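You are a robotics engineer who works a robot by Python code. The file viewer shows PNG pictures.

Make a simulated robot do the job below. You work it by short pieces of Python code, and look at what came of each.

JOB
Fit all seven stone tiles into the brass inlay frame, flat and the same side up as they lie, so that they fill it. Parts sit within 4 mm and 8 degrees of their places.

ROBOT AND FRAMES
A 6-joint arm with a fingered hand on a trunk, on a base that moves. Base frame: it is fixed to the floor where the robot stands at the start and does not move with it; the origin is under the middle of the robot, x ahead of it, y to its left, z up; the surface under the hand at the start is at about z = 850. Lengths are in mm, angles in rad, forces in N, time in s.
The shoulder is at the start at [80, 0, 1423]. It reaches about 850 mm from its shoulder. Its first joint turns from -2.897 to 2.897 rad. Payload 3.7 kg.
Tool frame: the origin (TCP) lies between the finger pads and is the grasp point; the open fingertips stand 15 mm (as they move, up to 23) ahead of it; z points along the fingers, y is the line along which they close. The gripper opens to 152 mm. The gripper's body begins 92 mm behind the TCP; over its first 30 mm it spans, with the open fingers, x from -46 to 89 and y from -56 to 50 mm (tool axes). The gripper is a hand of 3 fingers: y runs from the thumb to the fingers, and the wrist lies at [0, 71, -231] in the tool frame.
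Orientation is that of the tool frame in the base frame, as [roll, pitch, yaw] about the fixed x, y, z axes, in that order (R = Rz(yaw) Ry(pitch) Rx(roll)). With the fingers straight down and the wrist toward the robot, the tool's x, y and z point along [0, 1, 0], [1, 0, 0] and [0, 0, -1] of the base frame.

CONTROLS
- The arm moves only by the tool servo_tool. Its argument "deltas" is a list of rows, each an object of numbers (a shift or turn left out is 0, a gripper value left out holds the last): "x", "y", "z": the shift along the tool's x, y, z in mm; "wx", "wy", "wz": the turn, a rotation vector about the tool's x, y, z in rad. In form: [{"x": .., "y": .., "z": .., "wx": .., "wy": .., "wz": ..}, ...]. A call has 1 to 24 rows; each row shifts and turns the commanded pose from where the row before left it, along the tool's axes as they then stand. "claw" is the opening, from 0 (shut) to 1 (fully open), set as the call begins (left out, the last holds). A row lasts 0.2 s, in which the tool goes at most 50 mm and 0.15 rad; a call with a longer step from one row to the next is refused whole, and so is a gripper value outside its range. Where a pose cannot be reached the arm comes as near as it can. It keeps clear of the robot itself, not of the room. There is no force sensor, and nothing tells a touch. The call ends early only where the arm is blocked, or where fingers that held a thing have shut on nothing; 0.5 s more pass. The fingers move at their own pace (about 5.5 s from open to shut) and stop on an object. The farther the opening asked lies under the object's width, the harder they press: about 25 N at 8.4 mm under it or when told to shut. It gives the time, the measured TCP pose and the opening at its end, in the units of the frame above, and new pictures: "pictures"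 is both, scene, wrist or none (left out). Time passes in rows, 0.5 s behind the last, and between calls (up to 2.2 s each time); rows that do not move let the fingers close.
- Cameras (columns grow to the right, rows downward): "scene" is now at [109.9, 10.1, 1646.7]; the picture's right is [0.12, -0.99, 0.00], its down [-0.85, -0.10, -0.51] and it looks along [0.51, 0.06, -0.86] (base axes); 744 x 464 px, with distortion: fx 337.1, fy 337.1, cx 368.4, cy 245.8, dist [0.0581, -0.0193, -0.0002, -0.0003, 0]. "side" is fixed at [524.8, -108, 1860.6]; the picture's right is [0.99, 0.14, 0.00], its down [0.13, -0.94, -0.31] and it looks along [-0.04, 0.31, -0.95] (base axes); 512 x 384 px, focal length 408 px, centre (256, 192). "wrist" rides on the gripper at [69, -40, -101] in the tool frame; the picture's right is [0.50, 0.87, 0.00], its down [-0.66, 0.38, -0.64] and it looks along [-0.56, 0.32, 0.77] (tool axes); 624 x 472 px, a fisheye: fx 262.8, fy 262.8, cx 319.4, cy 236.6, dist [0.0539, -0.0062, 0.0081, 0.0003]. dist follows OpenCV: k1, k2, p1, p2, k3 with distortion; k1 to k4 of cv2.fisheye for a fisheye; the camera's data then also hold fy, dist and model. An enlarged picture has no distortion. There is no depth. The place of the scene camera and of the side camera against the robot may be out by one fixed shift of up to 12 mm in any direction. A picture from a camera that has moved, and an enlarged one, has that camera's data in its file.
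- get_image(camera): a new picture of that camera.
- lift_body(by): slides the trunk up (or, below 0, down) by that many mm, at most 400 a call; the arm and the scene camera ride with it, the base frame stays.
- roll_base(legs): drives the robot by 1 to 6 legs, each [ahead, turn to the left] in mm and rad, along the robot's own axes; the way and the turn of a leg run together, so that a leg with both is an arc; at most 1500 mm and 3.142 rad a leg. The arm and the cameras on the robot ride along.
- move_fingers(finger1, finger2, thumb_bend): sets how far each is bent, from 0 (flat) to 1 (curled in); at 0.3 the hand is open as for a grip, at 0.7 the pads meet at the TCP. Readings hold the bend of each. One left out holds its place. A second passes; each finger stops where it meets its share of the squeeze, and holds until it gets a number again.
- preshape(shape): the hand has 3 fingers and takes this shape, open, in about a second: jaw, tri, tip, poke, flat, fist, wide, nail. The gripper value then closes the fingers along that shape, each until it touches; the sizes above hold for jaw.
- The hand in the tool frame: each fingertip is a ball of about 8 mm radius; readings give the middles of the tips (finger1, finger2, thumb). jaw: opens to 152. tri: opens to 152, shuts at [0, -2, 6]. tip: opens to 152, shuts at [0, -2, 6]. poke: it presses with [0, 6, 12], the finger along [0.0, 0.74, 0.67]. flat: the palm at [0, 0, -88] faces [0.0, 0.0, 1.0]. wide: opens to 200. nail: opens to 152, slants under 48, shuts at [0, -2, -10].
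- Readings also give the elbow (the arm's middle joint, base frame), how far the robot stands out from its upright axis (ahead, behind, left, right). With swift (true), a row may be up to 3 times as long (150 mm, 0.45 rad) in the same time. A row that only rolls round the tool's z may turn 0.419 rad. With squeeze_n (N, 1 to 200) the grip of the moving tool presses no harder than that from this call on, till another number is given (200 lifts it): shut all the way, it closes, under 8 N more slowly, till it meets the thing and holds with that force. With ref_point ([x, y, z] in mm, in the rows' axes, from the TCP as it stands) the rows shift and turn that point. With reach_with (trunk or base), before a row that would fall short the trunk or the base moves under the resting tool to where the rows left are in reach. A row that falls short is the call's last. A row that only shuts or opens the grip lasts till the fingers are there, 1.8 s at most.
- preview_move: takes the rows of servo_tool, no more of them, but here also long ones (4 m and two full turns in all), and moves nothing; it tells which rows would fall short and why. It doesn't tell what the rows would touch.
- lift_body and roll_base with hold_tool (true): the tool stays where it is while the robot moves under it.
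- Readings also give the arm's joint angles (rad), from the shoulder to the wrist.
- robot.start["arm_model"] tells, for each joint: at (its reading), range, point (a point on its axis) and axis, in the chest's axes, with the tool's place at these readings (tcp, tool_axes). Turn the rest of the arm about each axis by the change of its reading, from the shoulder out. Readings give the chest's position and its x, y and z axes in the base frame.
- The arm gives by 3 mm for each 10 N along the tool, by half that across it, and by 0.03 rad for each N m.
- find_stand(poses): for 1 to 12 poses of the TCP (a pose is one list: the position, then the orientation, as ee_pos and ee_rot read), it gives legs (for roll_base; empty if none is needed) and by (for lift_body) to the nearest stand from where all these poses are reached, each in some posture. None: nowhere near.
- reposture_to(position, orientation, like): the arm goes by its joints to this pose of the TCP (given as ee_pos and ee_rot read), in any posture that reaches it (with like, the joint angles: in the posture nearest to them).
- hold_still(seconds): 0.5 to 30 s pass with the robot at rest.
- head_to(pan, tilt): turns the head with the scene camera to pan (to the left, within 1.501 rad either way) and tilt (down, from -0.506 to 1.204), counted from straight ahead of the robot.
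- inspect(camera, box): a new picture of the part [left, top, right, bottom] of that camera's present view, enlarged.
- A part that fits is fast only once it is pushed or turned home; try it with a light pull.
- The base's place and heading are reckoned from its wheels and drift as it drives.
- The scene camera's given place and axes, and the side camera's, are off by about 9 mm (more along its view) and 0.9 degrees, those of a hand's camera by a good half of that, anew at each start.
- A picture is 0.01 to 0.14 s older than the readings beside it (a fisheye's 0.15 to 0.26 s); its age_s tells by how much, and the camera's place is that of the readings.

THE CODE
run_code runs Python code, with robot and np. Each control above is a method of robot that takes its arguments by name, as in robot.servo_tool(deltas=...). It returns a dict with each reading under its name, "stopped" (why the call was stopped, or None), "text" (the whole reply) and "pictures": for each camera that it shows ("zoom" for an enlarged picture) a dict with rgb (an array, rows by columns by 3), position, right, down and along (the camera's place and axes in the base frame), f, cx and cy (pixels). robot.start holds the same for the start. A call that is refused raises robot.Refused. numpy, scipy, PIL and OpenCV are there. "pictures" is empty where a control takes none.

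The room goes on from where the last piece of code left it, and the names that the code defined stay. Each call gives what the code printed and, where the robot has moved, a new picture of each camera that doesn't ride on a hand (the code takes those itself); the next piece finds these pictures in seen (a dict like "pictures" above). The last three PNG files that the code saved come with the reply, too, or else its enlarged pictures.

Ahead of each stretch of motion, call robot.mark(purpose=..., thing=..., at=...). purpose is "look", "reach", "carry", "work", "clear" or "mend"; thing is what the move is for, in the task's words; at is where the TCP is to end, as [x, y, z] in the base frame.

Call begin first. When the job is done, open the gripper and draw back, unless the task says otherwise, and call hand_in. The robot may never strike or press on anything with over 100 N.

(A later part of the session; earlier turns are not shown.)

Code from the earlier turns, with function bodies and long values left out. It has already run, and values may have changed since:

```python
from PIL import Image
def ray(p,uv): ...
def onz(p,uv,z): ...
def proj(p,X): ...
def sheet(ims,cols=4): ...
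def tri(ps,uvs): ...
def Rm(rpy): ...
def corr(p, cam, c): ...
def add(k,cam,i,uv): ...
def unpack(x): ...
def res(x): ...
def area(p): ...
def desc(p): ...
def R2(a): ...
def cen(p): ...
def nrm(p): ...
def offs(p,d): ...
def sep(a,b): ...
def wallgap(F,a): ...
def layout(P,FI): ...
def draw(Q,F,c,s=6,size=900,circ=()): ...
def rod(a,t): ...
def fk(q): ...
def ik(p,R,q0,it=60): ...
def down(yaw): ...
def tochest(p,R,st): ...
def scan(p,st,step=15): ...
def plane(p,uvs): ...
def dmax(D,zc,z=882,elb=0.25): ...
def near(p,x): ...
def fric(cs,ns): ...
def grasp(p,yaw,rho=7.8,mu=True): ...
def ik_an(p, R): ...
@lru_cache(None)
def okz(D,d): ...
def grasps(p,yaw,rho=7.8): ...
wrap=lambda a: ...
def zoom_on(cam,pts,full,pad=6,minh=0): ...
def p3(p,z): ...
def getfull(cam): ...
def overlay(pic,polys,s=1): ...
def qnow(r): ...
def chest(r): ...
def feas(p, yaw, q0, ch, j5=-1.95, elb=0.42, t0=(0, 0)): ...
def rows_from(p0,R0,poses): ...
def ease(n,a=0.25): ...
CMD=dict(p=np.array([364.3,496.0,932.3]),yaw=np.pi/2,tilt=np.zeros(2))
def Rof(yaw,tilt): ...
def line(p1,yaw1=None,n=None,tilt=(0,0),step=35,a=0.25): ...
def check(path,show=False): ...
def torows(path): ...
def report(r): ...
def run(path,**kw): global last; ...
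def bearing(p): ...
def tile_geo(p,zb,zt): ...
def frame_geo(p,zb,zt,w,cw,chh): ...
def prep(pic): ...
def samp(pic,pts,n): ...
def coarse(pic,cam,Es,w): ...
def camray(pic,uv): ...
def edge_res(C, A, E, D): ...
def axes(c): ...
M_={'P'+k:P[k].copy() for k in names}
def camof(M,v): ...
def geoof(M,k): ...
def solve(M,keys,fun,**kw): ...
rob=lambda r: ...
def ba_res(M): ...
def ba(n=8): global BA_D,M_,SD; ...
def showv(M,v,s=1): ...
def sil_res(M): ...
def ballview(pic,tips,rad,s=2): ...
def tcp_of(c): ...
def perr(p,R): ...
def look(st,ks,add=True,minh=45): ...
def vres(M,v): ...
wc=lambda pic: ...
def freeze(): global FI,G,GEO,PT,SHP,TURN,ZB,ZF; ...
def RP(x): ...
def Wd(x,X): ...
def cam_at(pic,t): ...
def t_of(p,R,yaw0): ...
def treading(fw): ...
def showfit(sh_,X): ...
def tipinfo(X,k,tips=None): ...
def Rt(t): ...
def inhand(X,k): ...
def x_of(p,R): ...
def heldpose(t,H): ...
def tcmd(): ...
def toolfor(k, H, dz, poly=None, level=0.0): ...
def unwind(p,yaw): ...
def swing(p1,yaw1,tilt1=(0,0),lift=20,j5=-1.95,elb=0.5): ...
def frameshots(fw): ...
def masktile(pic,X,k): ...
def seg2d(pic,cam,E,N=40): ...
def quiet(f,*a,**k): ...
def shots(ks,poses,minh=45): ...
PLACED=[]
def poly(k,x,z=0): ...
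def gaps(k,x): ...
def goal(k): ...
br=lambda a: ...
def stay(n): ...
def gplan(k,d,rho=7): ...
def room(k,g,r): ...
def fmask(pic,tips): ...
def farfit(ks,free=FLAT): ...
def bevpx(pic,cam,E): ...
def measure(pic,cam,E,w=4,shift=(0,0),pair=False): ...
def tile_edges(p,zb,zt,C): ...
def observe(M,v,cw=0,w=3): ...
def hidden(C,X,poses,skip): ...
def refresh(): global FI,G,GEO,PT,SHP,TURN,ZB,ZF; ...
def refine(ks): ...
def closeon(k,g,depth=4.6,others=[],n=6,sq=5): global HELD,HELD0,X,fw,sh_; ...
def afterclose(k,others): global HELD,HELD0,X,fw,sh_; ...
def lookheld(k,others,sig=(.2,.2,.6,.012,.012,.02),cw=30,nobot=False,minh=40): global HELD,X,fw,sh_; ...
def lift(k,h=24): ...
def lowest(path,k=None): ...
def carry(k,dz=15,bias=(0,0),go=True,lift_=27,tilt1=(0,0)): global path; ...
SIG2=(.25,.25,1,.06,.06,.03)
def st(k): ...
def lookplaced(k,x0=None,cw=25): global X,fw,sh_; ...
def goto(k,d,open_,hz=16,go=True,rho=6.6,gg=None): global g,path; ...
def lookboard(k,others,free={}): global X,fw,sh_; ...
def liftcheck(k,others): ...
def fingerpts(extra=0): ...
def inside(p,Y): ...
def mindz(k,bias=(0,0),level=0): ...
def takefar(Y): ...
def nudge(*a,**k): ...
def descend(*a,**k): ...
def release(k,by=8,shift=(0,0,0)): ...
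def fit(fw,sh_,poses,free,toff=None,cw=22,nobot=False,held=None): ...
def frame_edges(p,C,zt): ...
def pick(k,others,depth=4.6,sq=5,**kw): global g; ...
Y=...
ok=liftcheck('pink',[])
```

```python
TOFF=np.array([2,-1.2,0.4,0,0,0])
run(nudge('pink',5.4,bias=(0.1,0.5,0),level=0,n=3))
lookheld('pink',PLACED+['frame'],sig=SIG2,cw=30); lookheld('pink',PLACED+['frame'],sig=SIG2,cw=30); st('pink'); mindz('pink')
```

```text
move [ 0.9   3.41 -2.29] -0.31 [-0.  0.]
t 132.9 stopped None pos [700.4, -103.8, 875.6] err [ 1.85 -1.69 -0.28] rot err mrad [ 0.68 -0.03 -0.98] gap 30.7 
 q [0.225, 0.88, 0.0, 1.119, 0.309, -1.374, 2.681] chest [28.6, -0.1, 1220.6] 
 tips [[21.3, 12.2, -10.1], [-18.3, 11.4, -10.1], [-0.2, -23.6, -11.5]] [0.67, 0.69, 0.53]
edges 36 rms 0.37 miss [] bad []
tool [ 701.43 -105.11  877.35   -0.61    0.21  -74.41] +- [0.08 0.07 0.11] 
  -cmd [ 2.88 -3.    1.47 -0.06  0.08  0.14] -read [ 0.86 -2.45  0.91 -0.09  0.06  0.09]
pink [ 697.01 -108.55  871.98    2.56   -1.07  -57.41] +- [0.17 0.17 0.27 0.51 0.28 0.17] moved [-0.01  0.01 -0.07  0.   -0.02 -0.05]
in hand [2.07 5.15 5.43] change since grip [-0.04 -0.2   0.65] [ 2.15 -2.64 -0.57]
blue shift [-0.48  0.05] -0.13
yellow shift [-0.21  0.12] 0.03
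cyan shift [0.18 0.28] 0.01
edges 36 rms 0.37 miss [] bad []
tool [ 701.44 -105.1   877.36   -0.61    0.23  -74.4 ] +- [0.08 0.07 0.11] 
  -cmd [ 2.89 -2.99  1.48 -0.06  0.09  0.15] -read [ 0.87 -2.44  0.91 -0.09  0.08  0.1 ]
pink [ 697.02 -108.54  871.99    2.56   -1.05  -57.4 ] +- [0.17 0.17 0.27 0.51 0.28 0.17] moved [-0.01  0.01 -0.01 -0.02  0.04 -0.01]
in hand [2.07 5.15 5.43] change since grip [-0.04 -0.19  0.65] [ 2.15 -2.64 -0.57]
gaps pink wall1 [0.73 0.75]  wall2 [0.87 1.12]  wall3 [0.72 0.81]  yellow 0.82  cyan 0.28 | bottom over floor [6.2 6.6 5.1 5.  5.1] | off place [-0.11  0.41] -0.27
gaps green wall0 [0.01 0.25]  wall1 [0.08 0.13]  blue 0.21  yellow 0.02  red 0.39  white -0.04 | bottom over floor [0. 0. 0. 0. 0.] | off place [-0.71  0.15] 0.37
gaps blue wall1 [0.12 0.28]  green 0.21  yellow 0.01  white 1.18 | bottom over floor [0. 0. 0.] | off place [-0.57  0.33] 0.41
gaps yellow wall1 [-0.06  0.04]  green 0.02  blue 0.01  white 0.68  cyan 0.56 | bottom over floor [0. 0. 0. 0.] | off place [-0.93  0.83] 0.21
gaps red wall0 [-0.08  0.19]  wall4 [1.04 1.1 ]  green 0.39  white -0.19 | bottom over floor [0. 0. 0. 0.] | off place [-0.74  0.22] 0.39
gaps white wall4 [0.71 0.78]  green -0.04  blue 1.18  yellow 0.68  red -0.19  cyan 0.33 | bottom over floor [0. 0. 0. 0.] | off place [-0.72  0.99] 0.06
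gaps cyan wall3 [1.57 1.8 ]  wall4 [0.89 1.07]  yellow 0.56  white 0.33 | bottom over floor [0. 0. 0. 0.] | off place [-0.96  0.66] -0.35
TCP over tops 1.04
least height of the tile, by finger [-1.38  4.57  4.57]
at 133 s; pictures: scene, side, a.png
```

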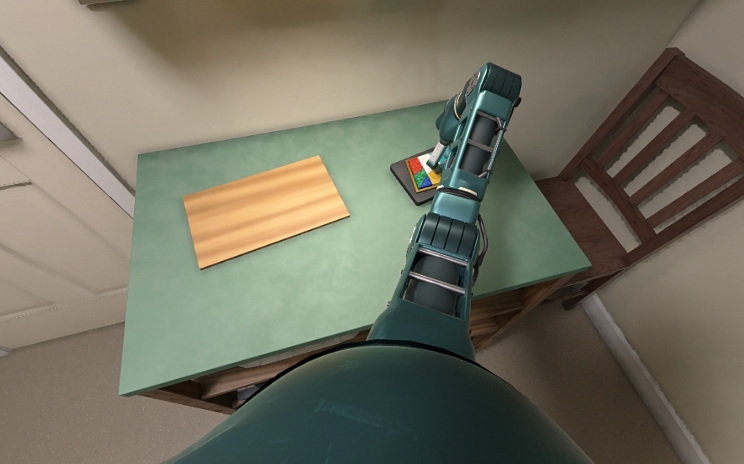

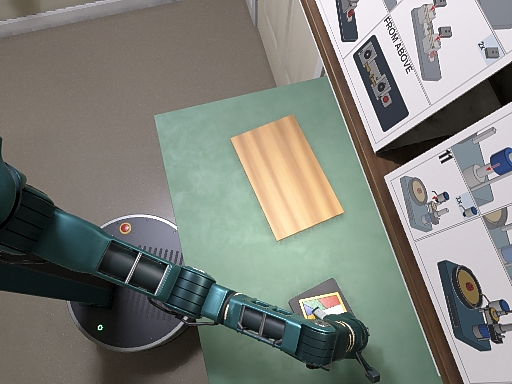

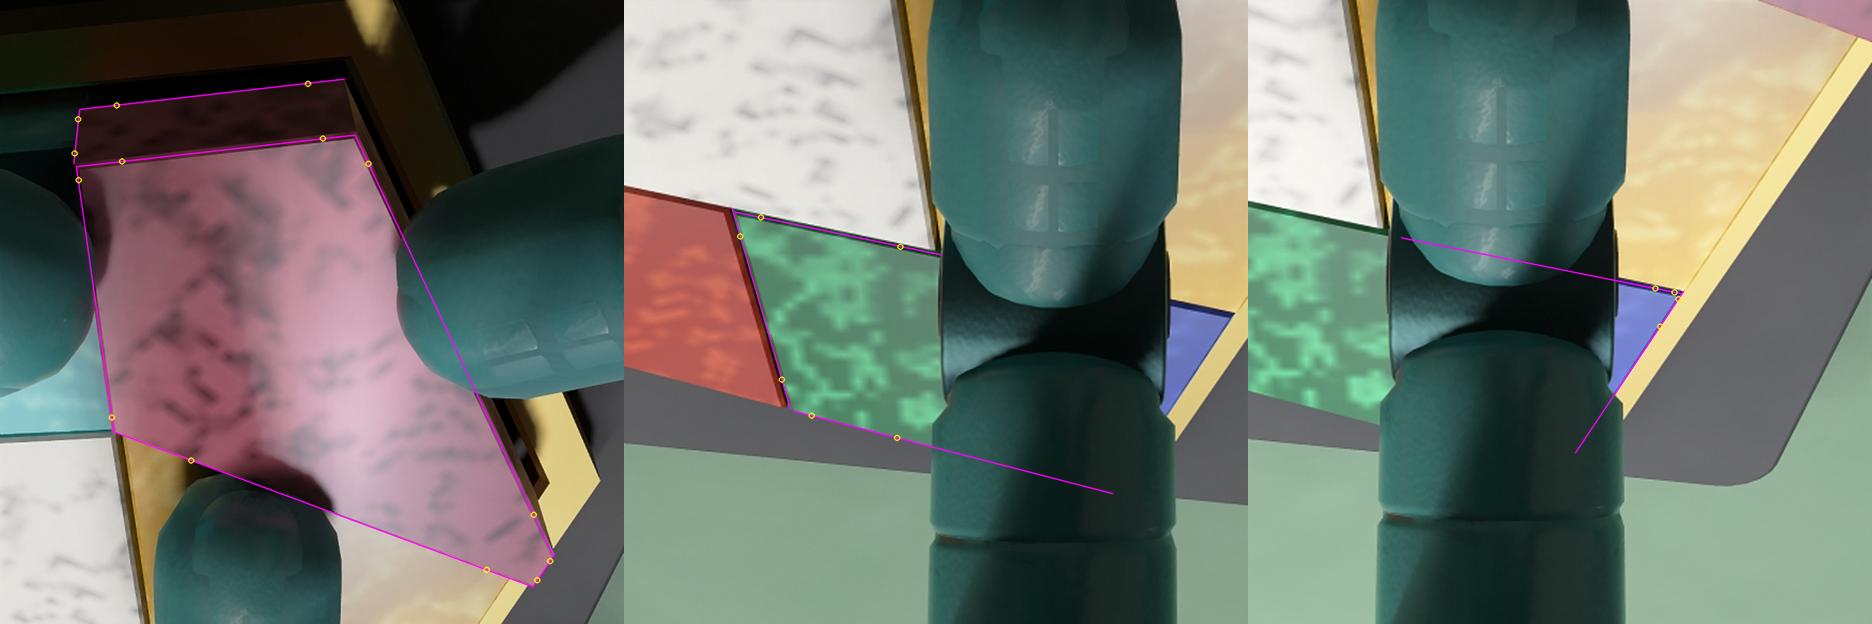

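```python
TOFF=np.array([1.4,-1.9,0.7,0,0,0])
release('pink',by=8)
```

```text
t 134.0 stopped None pos [700.6, -103.8, 876.1] err [ 2.05 -1.69  0.22] rot err mrad [-0.28 -0.3  -0.98] gap 38.3 
 q [0.225, 0.88, 0.0, 1.119, 0.309, -1.374, 2.681] chest [28.5, 0.0, 1220.6] 
 tips [[24.2, 14.0, -10.1], [-24.4, 14.5, -10.1], [-0.1, -27.5, -9.6]] [0.65, 0.65, 0.51]
edges 38 rms 0.32 miss [] bad []
tool [ 701.51 -104.94  876.83   -0.55    0.05  -74.54] +- [0.08 0.06 0.11] 
  -cmd [ 2.96 -2.82  0.95  0.   -0.09  0.01] -read [ 1.56 -0.49  0.88  0.01 -0.04 -0.07]
pink [ 697.64 -109.11  866.78   -0.5    -0.2   -57.66] +- [0.28 0.28 0.46 0.56 0.36 0.21] moved [ 0.63 -0.57  0.45 -0.5  -0.2  -0.26]
free:gaps pink wall1 [1.11 1.12]  wall2 [0.43 0.92]  wall3 [-0.2  -0.01]  yellow 1.41  cyan 0.25 | bottom over floor [0.6 0.3 0.3 0.3 0.7] | off place [ 0.52 -0.15] -0.53
gaps green wall0 [0.04 0.19]  wall1 [0.07 0.13]  blue 0.22  yellow 0.35  red 0.34  white 0.01 | bottom over floor [0. 0. 0. 0. 0.] | off place [-0.74  0.13] 0.23
gaps blue wall1 [0.06 0.25]  green 0.22  yellow 0.13  white 1.16 | bottom over floor [0. 0. 0.] | off place [-0.57  0.23] 0.47
gaps yellow wall1 [-0.01  0.05]  green 0.35  blue 0.13  white 0.66  cyan 0.76  pink 0.91 | bottom over floor [0. 0. 0. 0.] | off place [-0.78  0.57] -0.02
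gaps red wall0 [-0.04  0.16]  wall4 [1.2  1.21]  green 0.34  white -0.07 | bottom over floor [0. 0. 0. 0.] | off place [-0.85  0.16] 0.29
gaps white wall4 [0.8  0.85]  green 0.01  blue 1.16  yellow 0.66  red -0.07  cyan 0.34 | bottom over floor [0. 0. 0. 0.] | off place [-0.75  0.87] 0.01
gaps cyan wall3 [1.45 1.76]  wall4 [0.86 1.12]  yellow 0.76  white 0.34  pink 0.20 | bottom over floor [0. 0. 0. 0.] | off place [-0.93  0.55] -0.48
gaps pink wall1 [0.96 0.96]  wall2 [0.64 1.03]  wall3 [0.21 0.35]  yellow 0.91  cyan 0.20 | bottom over floor [0. 0. 0. 0. 0.] | off place [0.25 0.12] -0.41
at 134 s; pictures: scene, side, a.png
```

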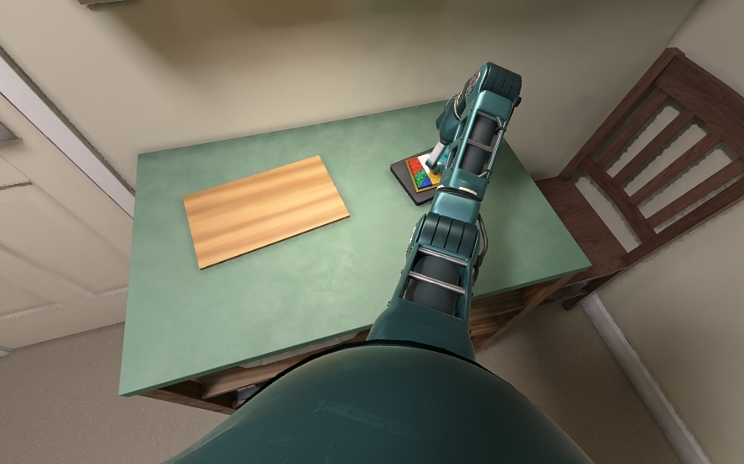

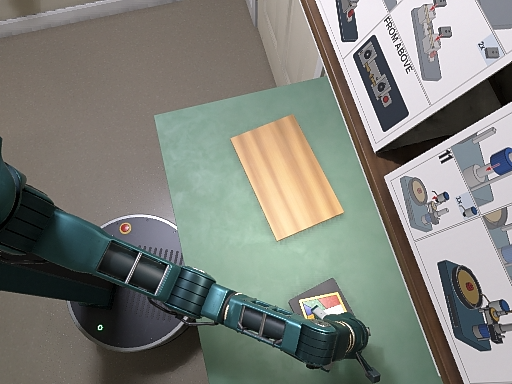

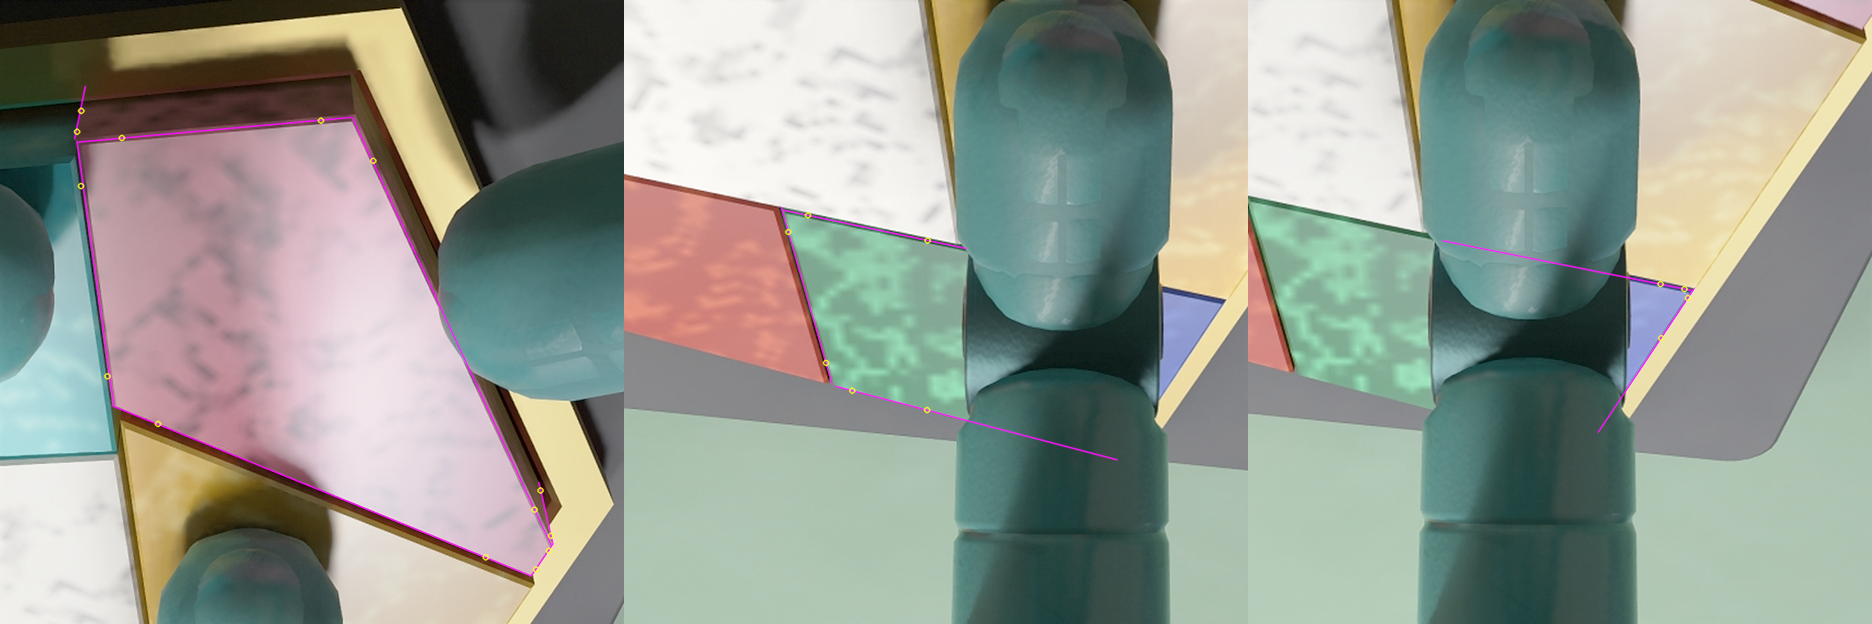

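```python
p0=CMD['p'].copy();p1=np.array([560.,110.,975.]);y0=CMD['yaw'];y1=y0+bearing(p1[:2])-bearing(p0[:2]);t0=CMD['tilt'].copy()
sxy=[0,0,0.03,0.11,0.24,0.40,0.56,0.72,0.86,0.96,1];sz=[.08,.25,.45,.62,.76,.86,.93,.97,1,1,1]
path=[(np.r_[p0[:2]+(p1-p0)[:2]*a,p0[2]+(p1-p0)[2]*b],y0+(y1-y0)*a,t0*(1-a)) for a,b in zip(sxy,sz)]
print(np.linalg.norm(np.diff([p for p,_,_ in path],axis=0),axis=1))
o=check(path);pv=robot.preview_move(deltas=torows(path))['text'];print(pv.split('\n')[0])
if o[:,6].max()<1 and pv.startswith('every row'):
    robot.mark(purpose='clear',thing='stone tiles in the brass inlay frame',at=[*map(float,p1)])
    run(path,claw=1)
    Y,im=farfit(PLACED,np.array([2,2,3,.1,.1,.05]))
    for c,n in(('side','b.png'),('scene','c.png')):
        z=zoom_on(c,p3(M_['Pframe'],ZF+5),getfull(c),pad=2);Image.fromarray(z['rgb']).resize((z['rgb'].shape[1]*2,z['rgb'].shape[0]*2),Image.LANCZOS).save(n)
    for k in PLACED: print(k,'tilt deg',np.degrees(Y[k][3:5]).round(2),'z',round(Y[k][2]-ZF,2))
    print(Y['sxside'],Y['sxscene'])
```

```text
[16.85 21.23 26.36 35.74 41.73 41.13 40.73 35.59 25.34 10.13]
min [  -0.16    0.73    1.14    0.3    -2.01    2.69    0.    988.6  1114.75  883.81    0.  ] 
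max [   0.22    0.92    1.94    0.36   -1.4     2.89    1.98 1040.75 1205.69  975.      0.57]
every row is in reach
at 134 s; pictures: scene, side
```

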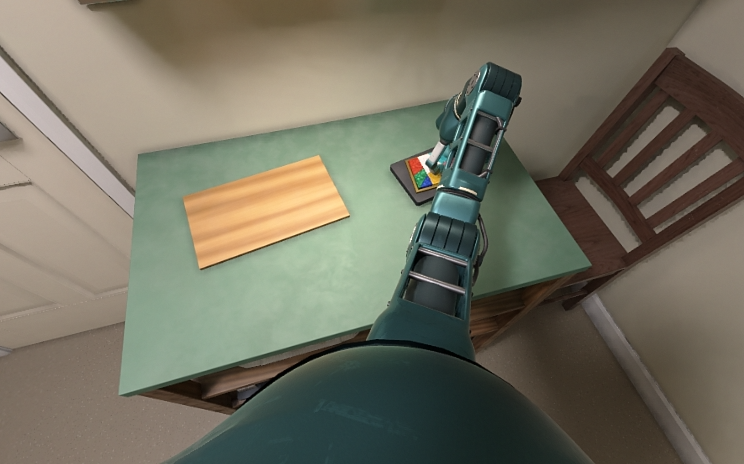

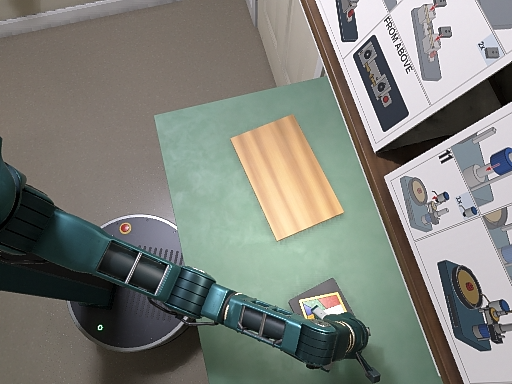

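```python
p1=np.array([580.,115.,960.]);y1=y0+bearing(p1[:2])-bearing(p0[:2])+0.1
path=[(np.r_[p0[:2]+(p1-p0)[:2]*a,p0[2]+(p1-p0)[2]*b],y0+(y1-y0)*a,t0*(1-a)) for a,b in zip(sxy,[.1,.3,.5,.67,.8,.89,.95,.98,1,1,1])]
o=check(path);pv=robot.preview_move(deltas=torows(path))['text'];print(pv.split('\n')[0])
if o[:,6].max()<1 and pv.startswith('every row'):
    robot.mark(purpose='clear',thing='stone tiles in the brass inlay frame',at=[*map(float,p1)])
    run(path,claw=1)
    Y,im=farfit(PLACED,np.array([2,2,3,.1,.1,.05]))
    for c,n in(('side','b.png'),('scene','c.png')):
        z=zoom_on(c,p3(M_['Pframe'],ZF+5),getfull(c),pad=2);Image.fromarray(z['rgb']).resize((z['rgb'].shape[1]*2,z['rgb'].shape[0]*2),Image.LANCZOS).save(n)
    for k in PLACED: print(k,'tilt deg',np.degrees(Y[k][3:5]).round(2),'z',round(Y[k][2]-ZF,2))
    print(Y['sxside'],Y['sxscene'])
```

```text
min [  -0.15    0.73    1.14    0.3    -1.93    2.69    0.    990.89 1115.23  884.29    0.  ] 
max [   0.22    0.91    1.83    0.41   -1.4     2.79    0.01 1040.28 1190.69  960.      0.57]
every row is in reach
t 136.7 stopped None pos [580.5, 115.4, 959.9] err [ 0.5  0.4 -0.1] rot err mrad [-2.54 -0.28  4.37] gap 151.3 
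 q [-0.15, 0.735, 0.0, 1.826, 0.417, -1.934, 2.784] chest [28.6, 0.0, 1220.6] 
 tips [[72.8, 42.4, 5.9], [-73.3, 42.3, 6.1], [0.3, -84.3, 6.2]] [0.3, 0.3, 0.3]
gaps green wall0 [-0.01  0.1 ]  wall1 [0.18 0.27]  blue 0.14  yellow 0.32  red 0.27  white -0.13 | bottom over floor [-0.4 -0.4  0.1  0.3  0. ] | off place [-0.72  0.14] -0.19
gaps blue wall1 [0.67 0.77]  green 0.04  yellow -0.05  white 0.80 | bottom over floor [-0.6 -0.1  1.2] | off place [0.   0.29] 0.31
gaps yellow wall1 [0.19 0.27]  green 0.44  blue 0.21  white 0.48  cyan 0.62  pink 0.87 | bottom over floor [-0.  -0.4 -0.6 -0.4] | off place [-0.56  0.59] -0.05
gaps red wall0 [0.15 0.52]  wall4 [-0.04  0.07]  green 1.22  white -0.54 | bottom over floor [-2.3 -2.2 -1.  -0.8] | off place [0.42 0.34] 0.53
gaps white wall4 [0.85 0.9 ]  green -0.00  blue 1.11  yellow 0.61  red -0.10  cyan 0.38 | bottom over floor [ 0.1  0.  -0.2 -0. ] | off place [-0.8   0.87] 0.03
gaps cyan wall3 [1.02 1.39]  wall4 [0.18 0.51]  yellow 1.34  white 0.70  pink 0.72 | bottom over floor [-1.1 -0.2 -0.  -0.8] | off place [-0.29  0.71] -0.59
gaps pink wall1 [1.19 1.21]  wall2 [0.53 1.14]  wall3 [-0.11  0.13]  yellow 0.94  cyan 0.10 | bottom over floor [ 0.1 -0.3 -0.7 -0.7  0. ] | off place [0.48 0.01] -0.65
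green tilt deg [-0.05 -0.71] z -0.02
blue tilt deg [ 0.28 -2.87] z 0.14
yellow tilt deg [-0.09 -0.51] z -0.36
red tilt deg [ 1.48 -1.4 ] z -1.58
white tilt deg [-0.03 -0.3 ] z -0.04
cyan tilt deg [-0.83 -1.4 ] z -0.54
pink tilt deg [-0.45 -0.65] z -0.28
[-0.24 -0.32 -1.06  0.    0.    0.  ] [-0.37  0.31 -0.92 -0.    0.    0.  ]
at 137 s; pictures: scene, side, b.png, c.png
```

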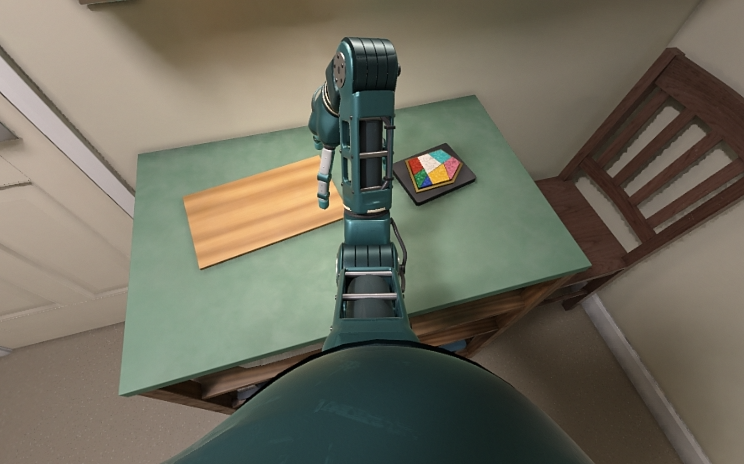

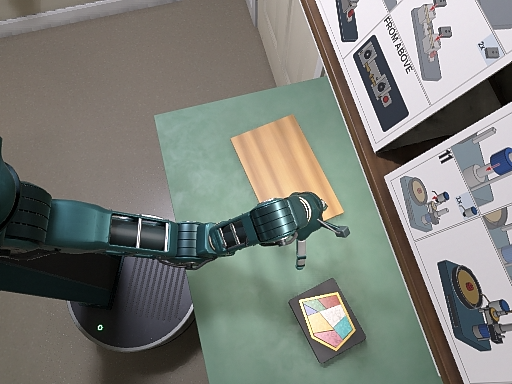

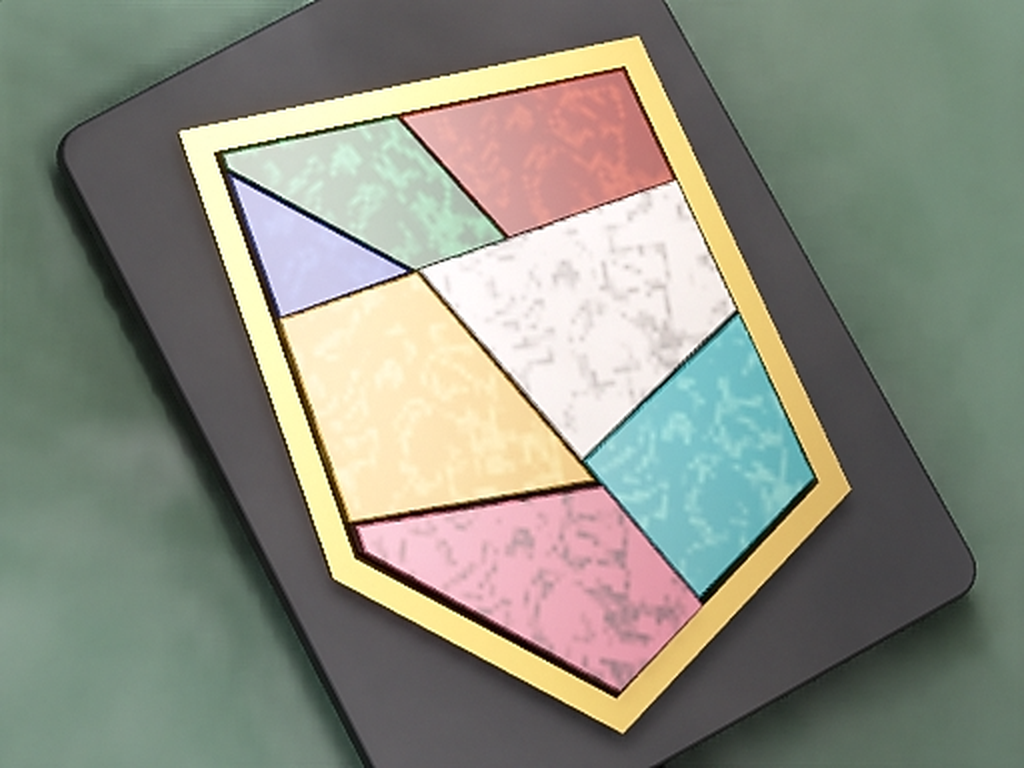

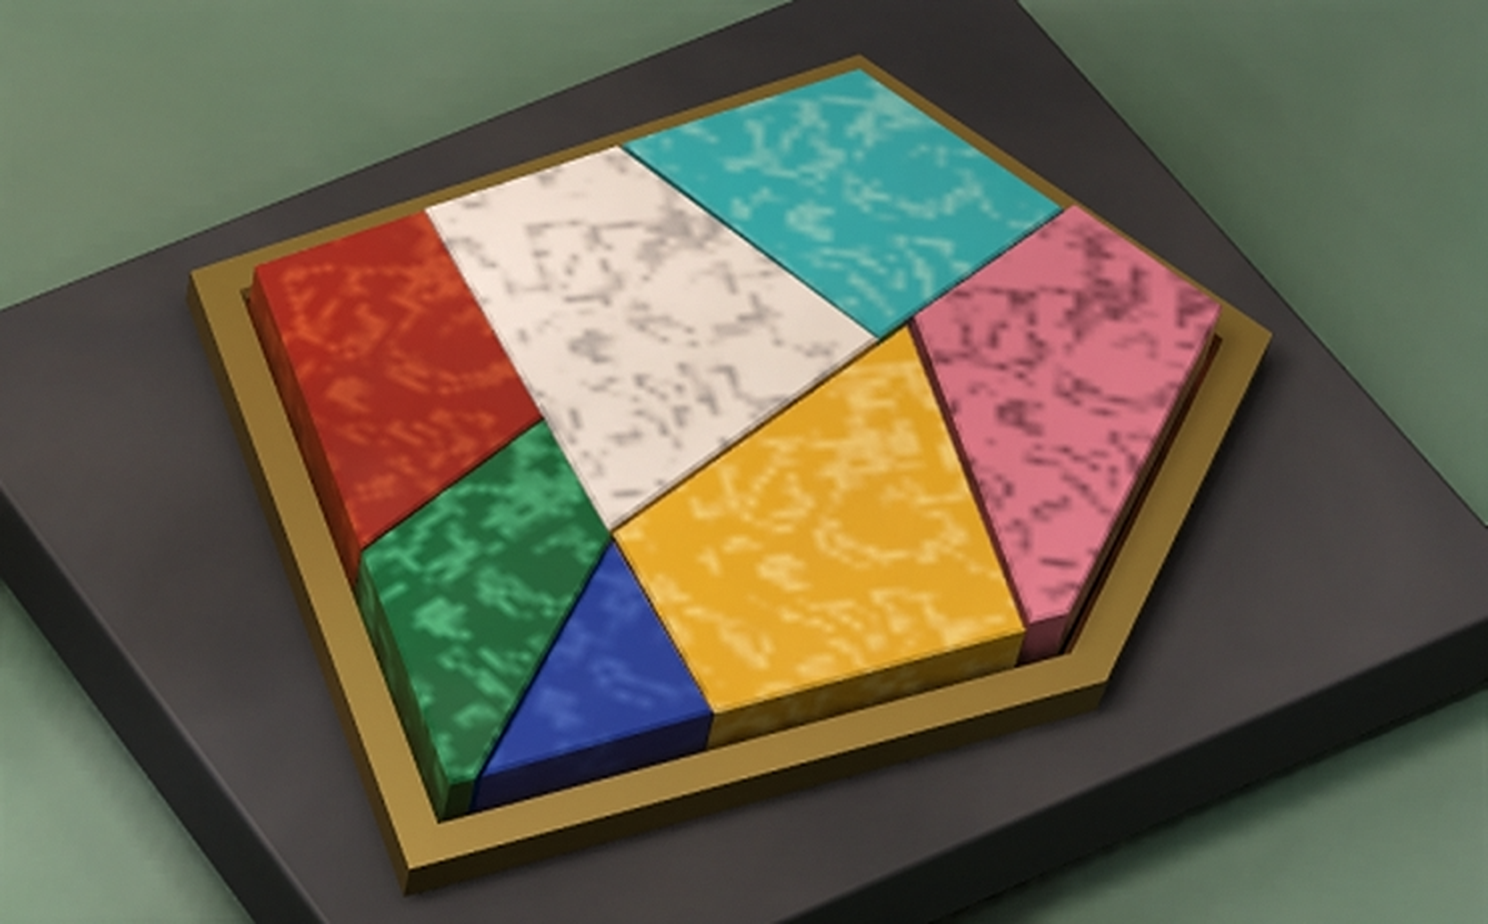

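Request:
hand_in()

```text
Handed in.
```

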